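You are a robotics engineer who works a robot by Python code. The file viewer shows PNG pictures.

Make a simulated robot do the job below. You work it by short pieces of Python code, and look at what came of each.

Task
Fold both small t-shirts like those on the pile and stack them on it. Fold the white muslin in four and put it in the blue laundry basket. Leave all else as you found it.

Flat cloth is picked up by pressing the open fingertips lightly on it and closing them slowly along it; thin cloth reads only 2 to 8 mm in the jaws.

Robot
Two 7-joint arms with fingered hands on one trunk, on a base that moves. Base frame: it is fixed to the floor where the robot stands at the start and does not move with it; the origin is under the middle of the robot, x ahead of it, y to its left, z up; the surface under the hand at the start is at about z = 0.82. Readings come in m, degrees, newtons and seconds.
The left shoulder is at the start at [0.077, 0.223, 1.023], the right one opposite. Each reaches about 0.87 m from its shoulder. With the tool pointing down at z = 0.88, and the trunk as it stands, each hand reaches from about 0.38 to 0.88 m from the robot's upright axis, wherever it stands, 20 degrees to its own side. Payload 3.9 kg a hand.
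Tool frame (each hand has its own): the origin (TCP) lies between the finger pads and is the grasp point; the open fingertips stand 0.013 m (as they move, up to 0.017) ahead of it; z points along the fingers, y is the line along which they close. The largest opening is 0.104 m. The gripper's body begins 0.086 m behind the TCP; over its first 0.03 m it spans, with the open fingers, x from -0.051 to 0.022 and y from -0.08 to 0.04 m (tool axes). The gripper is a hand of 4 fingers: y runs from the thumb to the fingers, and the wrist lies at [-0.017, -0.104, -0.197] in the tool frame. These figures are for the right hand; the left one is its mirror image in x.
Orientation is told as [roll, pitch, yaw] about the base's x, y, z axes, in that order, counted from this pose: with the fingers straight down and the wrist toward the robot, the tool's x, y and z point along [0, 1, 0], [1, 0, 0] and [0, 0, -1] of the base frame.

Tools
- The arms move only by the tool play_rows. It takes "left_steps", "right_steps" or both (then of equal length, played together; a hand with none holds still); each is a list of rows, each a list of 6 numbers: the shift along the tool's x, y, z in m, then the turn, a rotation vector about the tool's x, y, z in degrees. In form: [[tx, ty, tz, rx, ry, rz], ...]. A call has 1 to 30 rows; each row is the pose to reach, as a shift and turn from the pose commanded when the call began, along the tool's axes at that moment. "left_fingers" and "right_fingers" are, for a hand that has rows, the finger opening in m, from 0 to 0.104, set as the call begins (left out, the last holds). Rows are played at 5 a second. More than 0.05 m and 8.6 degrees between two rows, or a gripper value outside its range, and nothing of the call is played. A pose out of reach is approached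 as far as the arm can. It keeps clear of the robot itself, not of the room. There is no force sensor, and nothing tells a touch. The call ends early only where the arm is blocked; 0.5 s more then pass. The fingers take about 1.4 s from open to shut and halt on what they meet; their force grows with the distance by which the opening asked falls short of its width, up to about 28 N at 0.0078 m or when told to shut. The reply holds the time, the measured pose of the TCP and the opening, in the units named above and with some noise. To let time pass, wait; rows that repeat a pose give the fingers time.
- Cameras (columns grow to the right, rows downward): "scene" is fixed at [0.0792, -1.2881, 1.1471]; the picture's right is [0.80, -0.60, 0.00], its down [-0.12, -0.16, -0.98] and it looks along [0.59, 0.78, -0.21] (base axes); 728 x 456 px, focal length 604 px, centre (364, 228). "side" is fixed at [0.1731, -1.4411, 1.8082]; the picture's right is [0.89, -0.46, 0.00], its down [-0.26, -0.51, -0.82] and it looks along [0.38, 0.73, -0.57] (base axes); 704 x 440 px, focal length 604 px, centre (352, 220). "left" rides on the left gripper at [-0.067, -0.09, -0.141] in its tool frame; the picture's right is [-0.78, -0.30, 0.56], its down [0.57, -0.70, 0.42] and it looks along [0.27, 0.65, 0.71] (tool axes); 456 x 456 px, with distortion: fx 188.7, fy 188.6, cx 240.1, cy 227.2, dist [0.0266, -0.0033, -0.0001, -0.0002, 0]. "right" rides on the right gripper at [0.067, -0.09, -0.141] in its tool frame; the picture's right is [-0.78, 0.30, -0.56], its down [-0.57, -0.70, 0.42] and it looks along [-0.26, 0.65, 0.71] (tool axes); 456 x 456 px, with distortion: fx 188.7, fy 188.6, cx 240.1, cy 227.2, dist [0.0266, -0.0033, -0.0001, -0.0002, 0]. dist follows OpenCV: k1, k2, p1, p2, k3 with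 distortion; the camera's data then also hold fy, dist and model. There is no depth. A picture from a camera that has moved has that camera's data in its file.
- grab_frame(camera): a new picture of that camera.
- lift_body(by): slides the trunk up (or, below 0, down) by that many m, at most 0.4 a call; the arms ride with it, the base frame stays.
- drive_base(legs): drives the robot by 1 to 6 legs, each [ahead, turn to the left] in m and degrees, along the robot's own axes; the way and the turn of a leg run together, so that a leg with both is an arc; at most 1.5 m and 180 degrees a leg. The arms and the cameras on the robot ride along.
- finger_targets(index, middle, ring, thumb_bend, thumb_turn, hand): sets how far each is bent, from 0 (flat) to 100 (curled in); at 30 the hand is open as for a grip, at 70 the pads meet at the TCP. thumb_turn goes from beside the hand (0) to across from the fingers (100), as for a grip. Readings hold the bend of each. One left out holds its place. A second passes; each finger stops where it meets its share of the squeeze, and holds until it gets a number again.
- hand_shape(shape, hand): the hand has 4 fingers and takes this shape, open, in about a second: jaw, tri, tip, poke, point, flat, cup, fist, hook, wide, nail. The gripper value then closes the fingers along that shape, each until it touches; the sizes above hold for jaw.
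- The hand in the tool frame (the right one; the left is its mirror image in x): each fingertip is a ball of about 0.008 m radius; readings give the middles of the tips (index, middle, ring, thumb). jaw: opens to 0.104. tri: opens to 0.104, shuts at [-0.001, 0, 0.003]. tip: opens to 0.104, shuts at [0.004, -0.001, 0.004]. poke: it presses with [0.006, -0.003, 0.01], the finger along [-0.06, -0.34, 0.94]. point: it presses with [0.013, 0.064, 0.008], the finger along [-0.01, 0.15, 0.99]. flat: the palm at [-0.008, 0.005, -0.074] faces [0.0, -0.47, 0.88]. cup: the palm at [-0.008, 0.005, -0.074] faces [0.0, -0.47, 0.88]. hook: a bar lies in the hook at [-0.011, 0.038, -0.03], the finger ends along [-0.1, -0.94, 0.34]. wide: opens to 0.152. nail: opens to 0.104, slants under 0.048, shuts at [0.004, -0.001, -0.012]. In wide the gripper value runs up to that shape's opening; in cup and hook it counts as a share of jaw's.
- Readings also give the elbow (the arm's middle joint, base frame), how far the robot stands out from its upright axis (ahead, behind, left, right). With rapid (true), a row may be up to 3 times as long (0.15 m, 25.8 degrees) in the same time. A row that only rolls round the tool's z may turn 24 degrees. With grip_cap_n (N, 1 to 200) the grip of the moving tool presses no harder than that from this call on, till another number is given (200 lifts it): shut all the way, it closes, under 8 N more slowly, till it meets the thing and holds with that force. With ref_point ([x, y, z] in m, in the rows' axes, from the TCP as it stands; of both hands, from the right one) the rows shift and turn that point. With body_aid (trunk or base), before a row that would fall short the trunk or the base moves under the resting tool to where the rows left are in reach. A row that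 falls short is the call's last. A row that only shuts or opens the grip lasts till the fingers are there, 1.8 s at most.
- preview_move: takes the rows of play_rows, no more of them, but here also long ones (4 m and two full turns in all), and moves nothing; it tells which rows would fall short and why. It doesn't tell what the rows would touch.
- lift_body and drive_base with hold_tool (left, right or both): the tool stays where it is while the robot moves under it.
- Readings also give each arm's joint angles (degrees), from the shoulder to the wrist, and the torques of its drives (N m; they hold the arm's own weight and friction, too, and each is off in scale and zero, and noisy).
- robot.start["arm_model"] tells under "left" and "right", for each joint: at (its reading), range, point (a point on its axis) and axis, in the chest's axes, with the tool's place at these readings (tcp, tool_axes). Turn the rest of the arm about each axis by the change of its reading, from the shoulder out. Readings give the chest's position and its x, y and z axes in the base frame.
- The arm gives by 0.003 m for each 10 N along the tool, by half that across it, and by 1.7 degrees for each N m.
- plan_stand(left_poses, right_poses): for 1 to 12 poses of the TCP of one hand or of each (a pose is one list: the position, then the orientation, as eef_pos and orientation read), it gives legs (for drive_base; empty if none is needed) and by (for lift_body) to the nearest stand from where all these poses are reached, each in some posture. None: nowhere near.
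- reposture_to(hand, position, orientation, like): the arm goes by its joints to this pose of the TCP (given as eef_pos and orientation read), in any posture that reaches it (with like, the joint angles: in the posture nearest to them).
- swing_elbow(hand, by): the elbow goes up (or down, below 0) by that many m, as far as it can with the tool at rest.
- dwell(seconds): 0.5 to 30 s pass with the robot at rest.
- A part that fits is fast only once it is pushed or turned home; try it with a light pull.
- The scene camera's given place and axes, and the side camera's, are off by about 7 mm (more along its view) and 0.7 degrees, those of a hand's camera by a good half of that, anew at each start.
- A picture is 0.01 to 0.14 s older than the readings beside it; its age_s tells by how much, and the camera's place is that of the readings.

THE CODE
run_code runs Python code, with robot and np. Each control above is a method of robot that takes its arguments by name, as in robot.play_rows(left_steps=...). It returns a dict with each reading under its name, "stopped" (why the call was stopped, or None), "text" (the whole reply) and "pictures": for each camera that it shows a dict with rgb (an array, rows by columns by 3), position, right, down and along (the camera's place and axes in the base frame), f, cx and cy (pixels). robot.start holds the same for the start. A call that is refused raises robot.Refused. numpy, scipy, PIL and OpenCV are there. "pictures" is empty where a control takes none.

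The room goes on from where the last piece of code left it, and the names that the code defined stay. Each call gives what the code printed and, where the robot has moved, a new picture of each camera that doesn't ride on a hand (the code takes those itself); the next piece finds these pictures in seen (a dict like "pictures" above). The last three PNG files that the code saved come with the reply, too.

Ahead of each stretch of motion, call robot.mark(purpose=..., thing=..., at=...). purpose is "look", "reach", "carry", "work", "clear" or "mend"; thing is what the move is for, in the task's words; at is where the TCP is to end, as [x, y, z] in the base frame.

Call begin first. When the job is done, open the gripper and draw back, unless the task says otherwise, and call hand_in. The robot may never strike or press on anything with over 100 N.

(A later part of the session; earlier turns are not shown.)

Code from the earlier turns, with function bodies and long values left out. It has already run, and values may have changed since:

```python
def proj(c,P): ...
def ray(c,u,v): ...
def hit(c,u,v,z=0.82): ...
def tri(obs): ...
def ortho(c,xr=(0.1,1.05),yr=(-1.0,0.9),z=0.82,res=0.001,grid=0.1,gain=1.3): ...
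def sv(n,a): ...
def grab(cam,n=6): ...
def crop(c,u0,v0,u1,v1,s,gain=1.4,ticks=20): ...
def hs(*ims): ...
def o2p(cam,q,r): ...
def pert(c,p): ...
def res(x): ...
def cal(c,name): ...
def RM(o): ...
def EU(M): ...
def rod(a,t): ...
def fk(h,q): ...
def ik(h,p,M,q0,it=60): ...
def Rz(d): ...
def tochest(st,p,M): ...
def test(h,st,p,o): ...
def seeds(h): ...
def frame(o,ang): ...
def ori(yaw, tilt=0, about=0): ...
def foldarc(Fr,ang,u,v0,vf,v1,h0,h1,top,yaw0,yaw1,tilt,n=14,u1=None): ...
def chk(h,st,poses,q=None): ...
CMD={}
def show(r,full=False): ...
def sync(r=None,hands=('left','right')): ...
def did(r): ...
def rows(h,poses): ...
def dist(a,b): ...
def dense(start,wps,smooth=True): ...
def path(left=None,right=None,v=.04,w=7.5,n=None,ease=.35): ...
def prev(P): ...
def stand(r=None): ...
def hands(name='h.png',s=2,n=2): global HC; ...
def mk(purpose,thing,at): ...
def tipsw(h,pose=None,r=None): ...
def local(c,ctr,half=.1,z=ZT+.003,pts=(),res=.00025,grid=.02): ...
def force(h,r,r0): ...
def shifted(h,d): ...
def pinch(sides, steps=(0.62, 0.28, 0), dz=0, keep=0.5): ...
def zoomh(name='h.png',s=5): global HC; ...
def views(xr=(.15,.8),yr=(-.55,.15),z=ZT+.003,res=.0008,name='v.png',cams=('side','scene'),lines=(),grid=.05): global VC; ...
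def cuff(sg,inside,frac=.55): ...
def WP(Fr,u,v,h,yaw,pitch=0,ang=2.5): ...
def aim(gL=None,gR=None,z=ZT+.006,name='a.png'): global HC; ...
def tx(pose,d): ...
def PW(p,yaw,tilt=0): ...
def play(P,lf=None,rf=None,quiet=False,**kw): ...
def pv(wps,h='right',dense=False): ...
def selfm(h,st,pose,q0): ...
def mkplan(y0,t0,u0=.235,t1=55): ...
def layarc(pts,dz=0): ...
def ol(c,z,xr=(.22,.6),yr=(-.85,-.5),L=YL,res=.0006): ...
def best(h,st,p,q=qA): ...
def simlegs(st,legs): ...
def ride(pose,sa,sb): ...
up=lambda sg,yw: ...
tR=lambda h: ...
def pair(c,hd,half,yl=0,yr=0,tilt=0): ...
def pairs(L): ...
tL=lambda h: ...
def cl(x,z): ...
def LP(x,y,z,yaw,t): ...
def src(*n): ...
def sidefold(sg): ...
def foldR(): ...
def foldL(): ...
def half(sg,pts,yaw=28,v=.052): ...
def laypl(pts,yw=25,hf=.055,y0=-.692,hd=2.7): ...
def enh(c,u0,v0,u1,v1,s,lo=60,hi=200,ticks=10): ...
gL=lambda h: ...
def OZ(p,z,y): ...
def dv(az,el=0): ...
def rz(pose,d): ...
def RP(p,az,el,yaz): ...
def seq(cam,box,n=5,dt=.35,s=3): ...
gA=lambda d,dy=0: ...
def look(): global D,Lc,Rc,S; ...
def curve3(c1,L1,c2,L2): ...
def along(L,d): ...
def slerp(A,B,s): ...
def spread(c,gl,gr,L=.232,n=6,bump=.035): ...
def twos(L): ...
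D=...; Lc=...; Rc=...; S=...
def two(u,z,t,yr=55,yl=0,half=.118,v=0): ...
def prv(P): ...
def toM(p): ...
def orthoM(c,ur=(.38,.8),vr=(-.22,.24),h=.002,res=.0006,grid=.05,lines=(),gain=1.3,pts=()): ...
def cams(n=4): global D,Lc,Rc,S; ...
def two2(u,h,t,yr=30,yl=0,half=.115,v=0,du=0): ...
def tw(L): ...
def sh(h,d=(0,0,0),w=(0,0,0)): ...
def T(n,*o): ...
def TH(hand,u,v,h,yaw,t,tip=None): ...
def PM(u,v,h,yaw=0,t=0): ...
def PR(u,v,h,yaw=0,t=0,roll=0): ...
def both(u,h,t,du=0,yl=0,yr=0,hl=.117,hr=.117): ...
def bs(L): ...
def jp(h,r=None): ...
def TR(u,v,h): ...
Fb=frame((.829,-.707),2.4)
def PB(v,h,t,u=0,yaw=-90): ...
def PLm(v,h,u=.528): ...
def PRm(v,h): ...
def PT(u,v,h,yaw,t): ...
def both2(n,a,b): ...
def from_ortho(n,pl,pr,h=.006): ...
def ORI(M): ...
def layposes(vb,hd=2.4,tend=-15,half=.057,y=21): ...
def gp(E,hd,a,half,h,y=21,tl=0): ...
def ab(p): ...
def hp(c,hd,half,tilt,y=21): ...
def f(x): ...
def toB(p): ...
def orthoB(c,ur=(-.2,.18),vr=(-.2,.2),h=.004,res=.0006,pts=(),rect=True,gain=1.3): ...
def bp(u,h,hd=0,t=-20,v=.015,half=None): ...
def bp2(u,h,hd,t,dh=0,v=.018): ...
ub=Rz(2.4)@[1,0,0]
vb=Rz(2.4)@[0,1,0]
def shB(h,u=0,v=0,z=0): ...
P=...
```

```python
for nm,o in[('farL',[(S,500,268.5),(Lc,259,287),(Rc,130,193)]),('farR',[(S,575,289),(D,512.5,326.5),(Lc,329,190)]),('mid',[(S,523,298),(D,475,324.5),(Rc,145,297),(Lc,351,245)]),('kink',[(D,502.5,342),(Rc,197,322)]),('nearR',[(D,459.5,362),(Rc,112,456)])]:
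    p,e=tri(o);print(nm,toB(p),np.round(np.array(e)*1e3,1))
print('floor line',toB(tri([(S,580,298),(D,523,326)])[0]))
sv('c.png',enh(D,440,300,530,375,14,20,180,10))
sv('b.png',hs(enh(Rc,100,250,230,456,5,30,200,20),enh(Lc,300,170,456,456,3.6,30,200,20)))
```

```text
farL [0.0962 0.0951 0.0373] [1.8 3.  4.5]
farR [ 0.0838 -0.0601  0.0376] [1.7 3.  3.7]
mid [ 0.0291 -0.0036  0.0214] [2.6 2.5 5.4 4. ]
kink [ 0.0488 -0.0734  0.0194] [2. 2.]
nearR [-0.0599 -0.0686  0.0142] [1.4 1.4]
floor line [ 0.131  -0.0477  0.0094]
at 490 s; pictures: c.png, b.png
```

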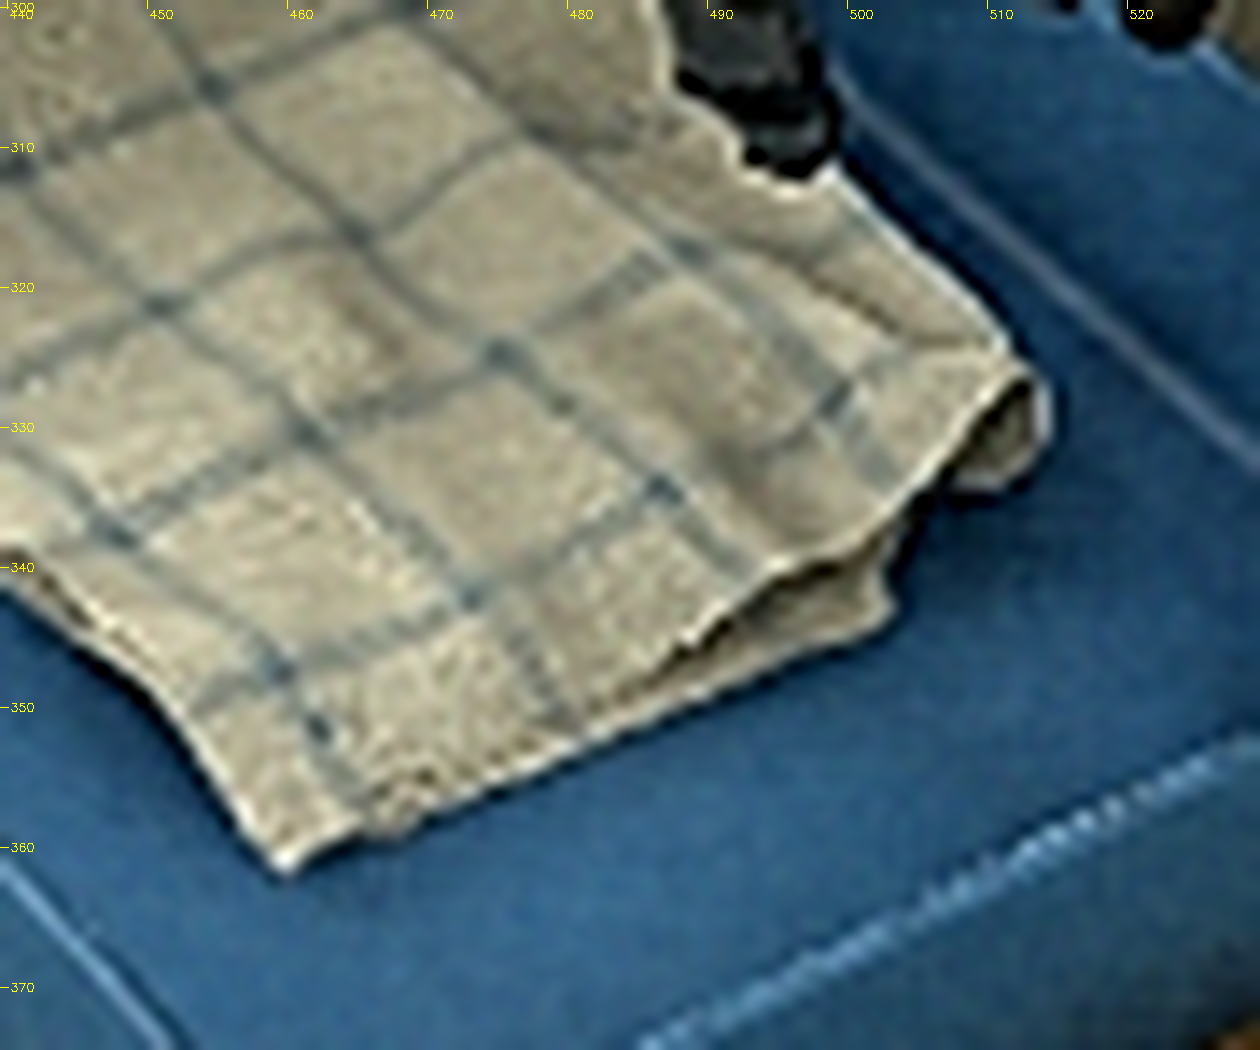

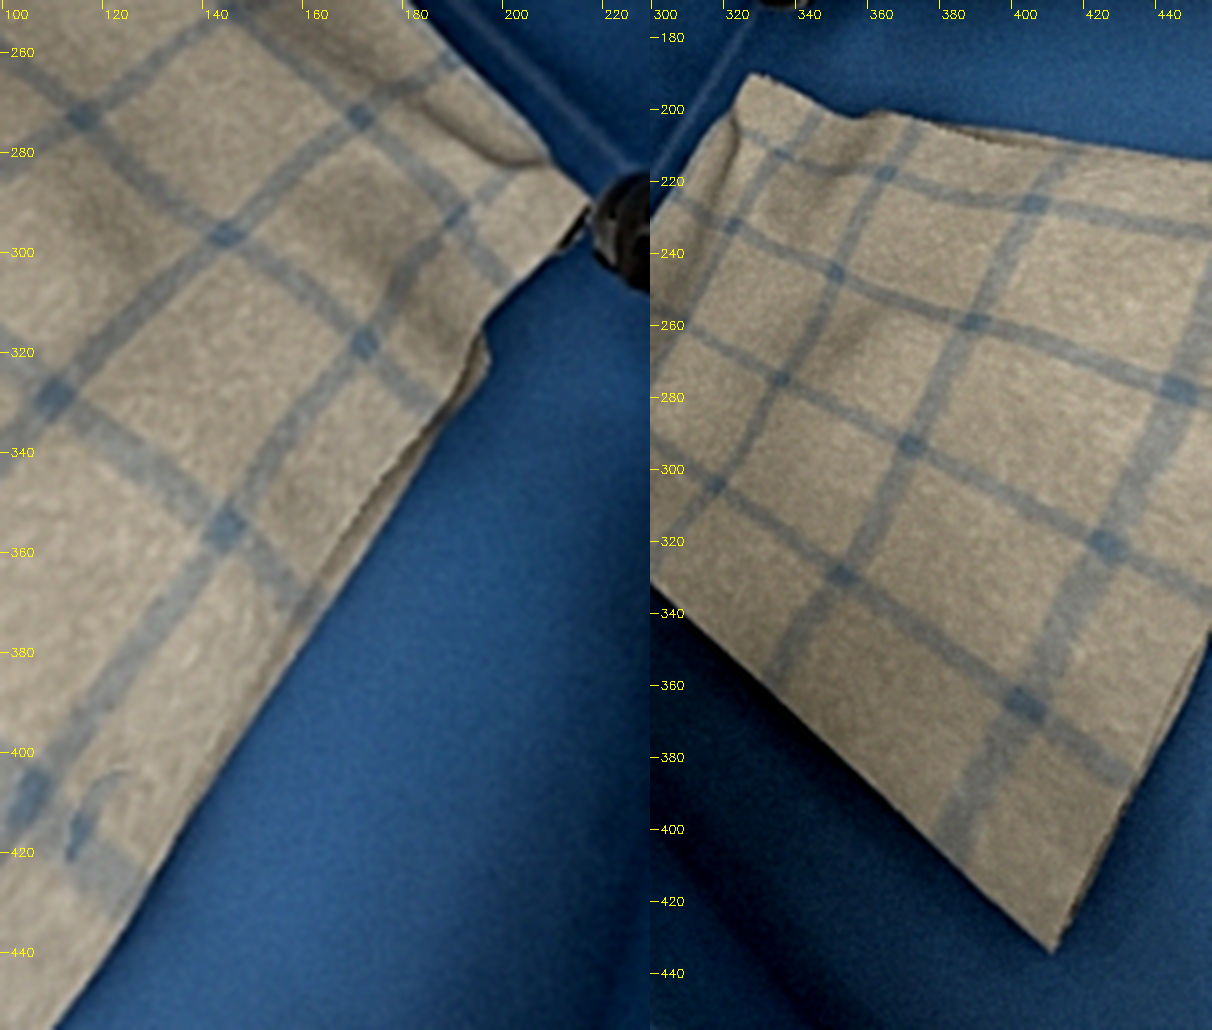

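```python
Wf=[pair(Fb(-.02,.03,.19),-2,.085,-21,21,-14),pair((.635,-.61,1.10),-5,.14,-18,18,-15)]
P=path(left=[a for a,b in Wf],right=[b for a,b in Wf],v=.036)
if prv(P):
    mk('clear','white muslin',Wf[-1][1][0])
    r=play(P,lf=.08,rf=.08)
    cams(4)
    sv('b.png',hs(crop(Lc,0,0,456,456,2,1.25,50),crop(Rc,0,0,456,456,2,1.25,50)))
    sv('c.png',hs(enh(S,130,260,400,450,3.6,10,190,20),enh(D,370,240,580,420,4,10,190,20)))
```

```text
10 ['every row is in reach']
t=492.9 stopped: None chest [ 0.125 -0.546  1.265] base [0.124, -0.5468, -5.3]
left p=[0.6466, -0.4693, 1.1004] o=[4.6, -14.2, -23.8] w=0.0796 elbow=[ 0.38 -0.11  1.39] err(mm)=[-0.6  1.2  0.4]
right p=[0.6228, -0.7483, 1.1003] o=[-4.6, -14.3, 13.5] w=0.0809 elbow=[ 0.26 -1.02  1.12] err(mm)=[0.  1.2 0.3]
at 493 s; pictures: scene, side, b.png, c.png
```

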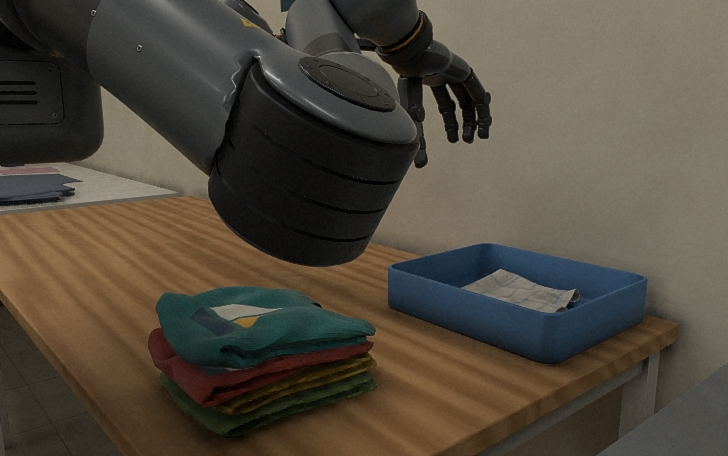

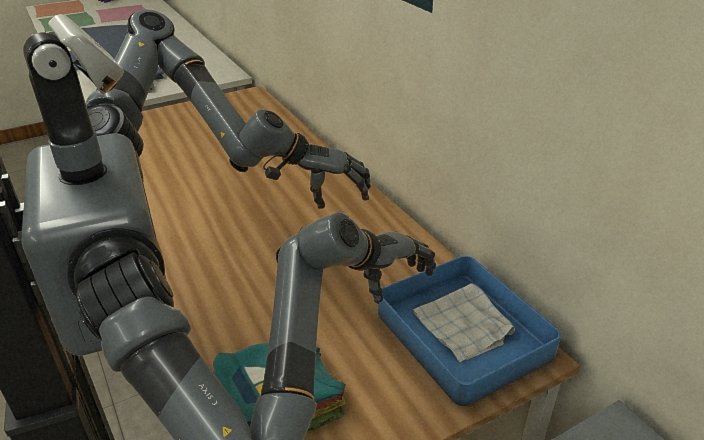

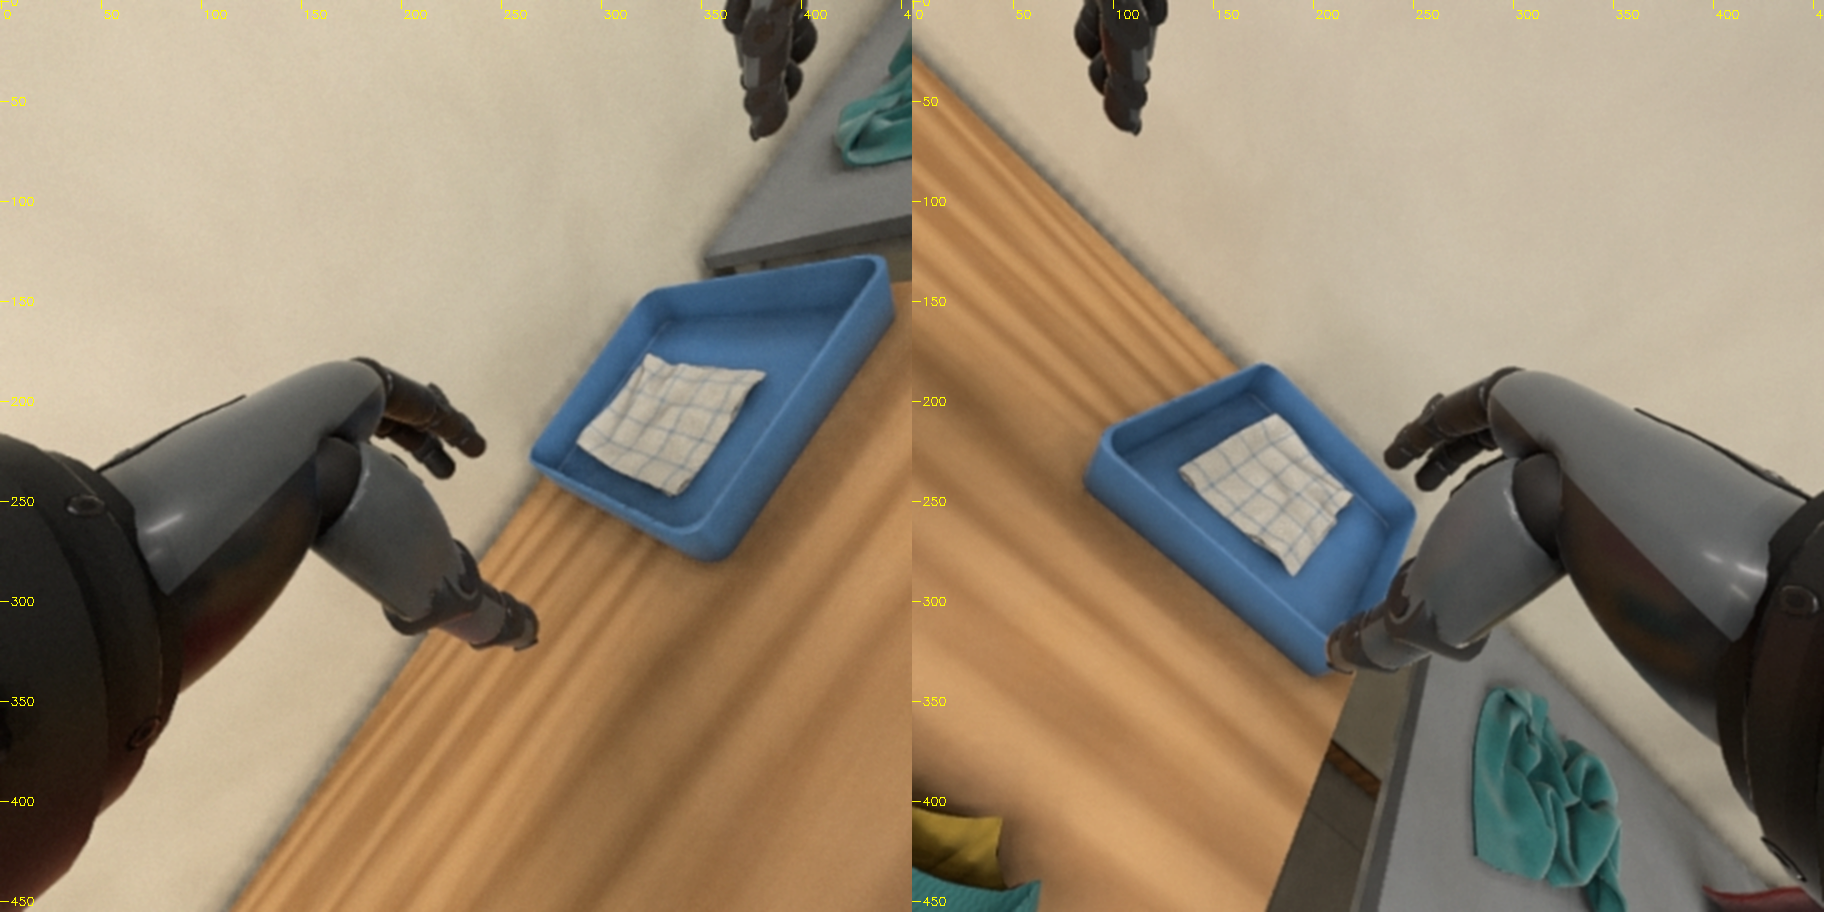

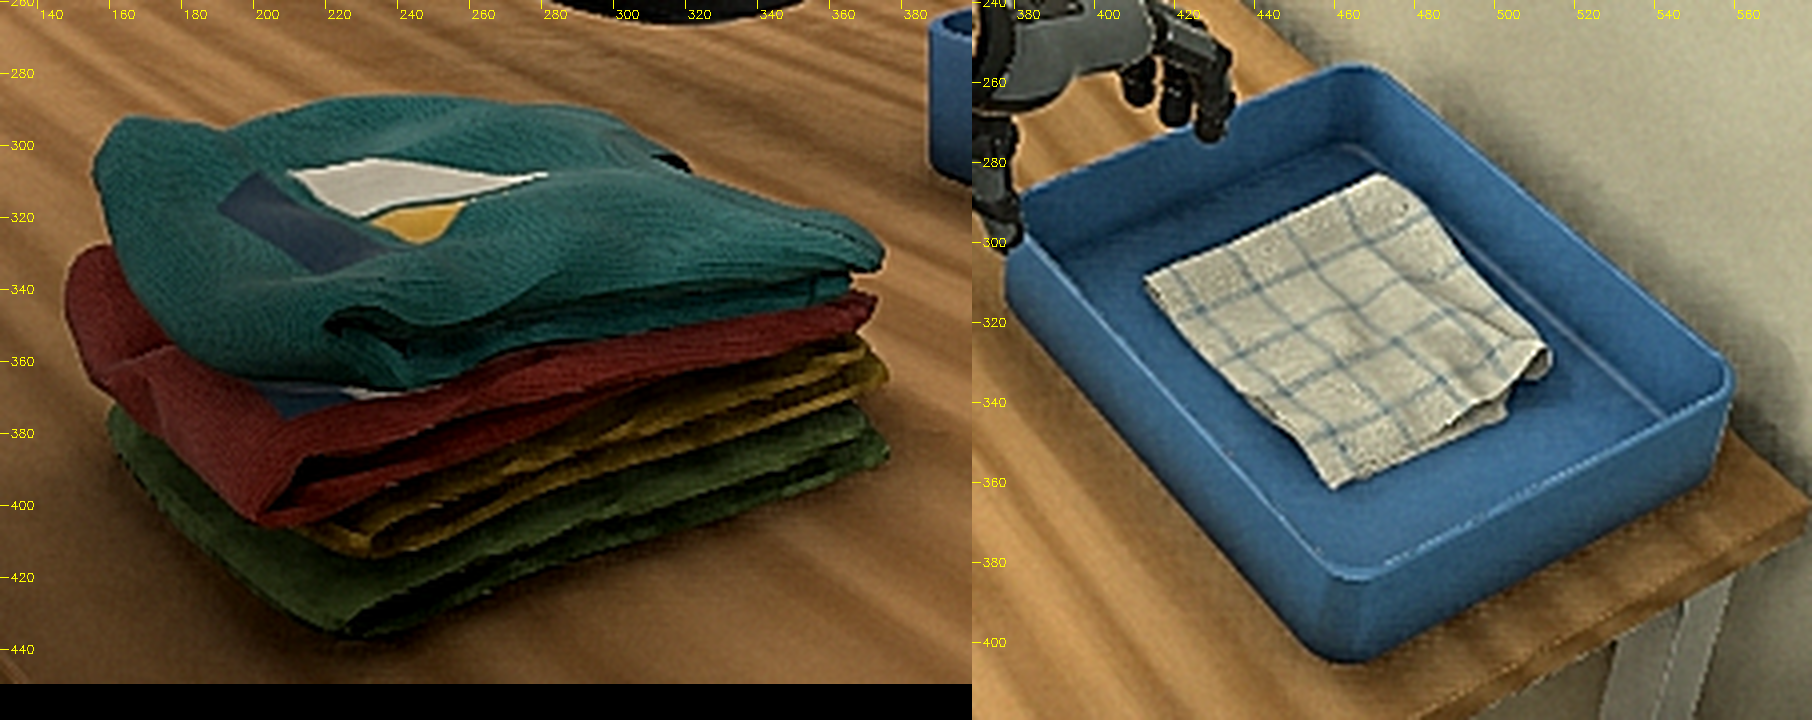

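```python
s0=robot.start['pictures']
sv('c.png',hs(crop(s0['side'],0,0,704,440,1.3,1.1,100),crop(D,0,0,704,440,1.3,1.1,100)))
sv('b.png',hs(crop(s0['scene'],0,140,728,456,1.28,1.3,100),crop(S,0,140,728,456,1.28,1.3,100)))
```

```text
at 493 s; pictures: c.png, b.png
```

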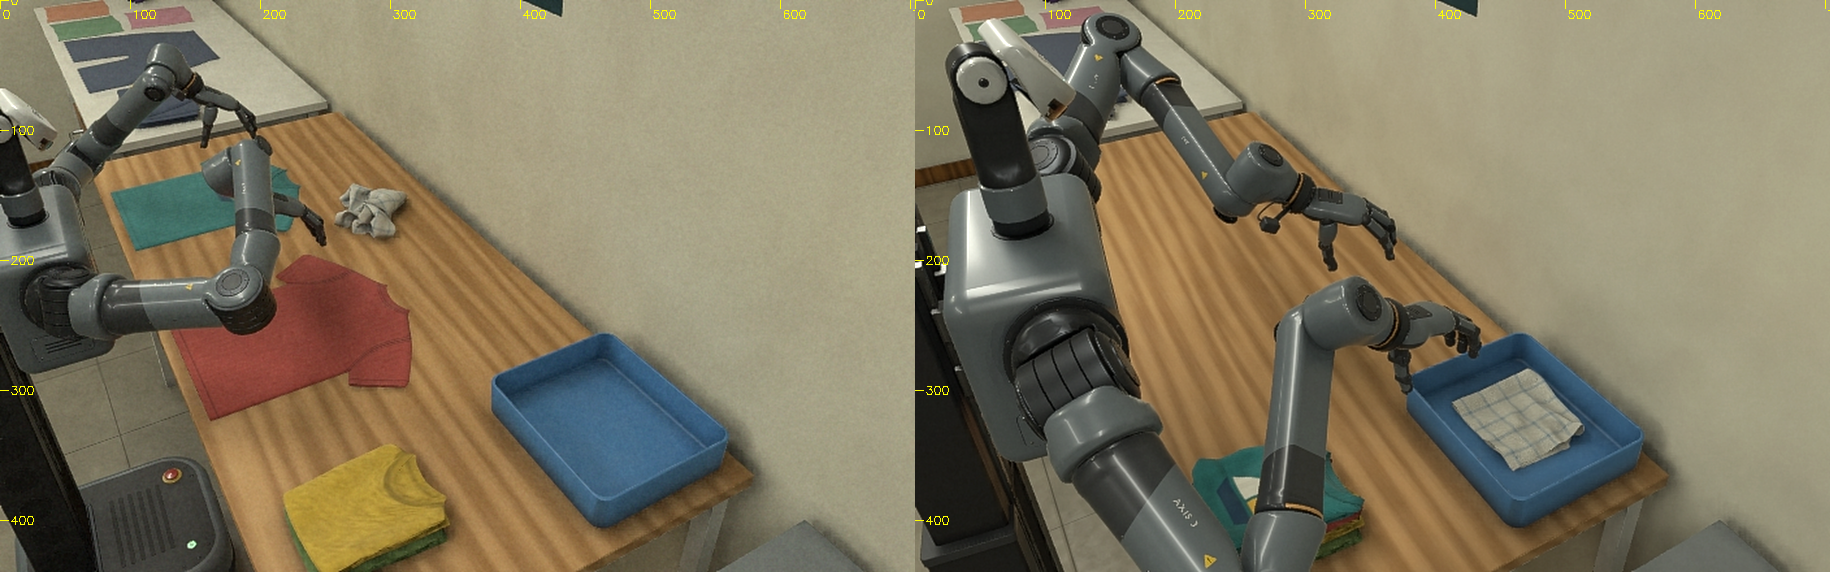

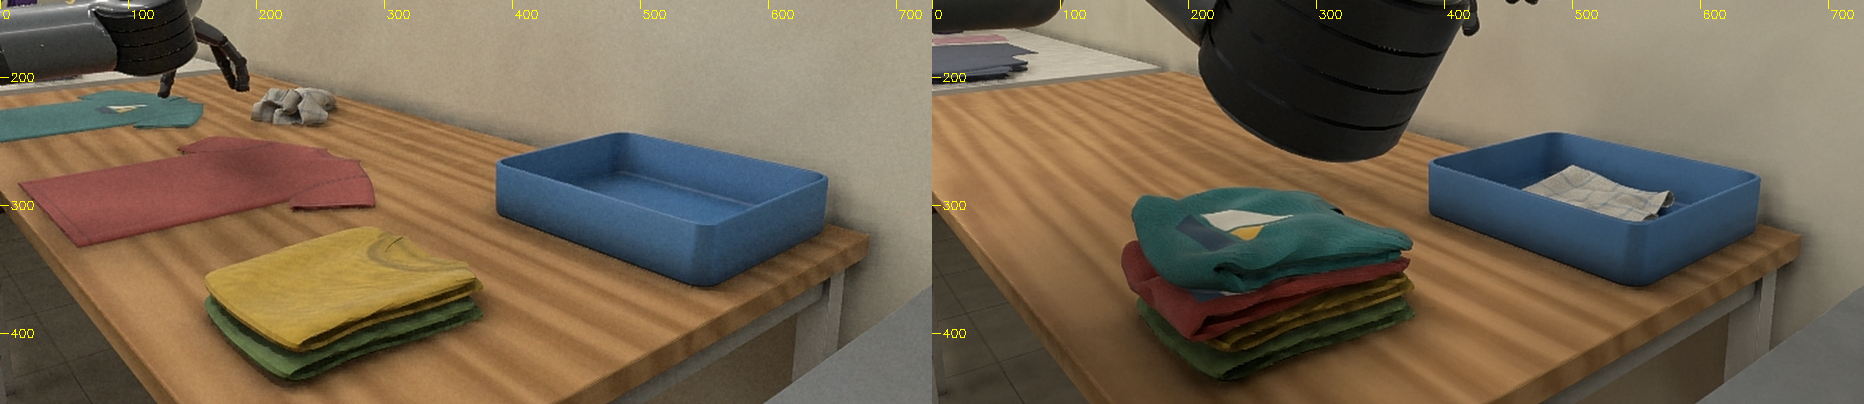

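Request:
hand_in()

```text
Handed in.
```

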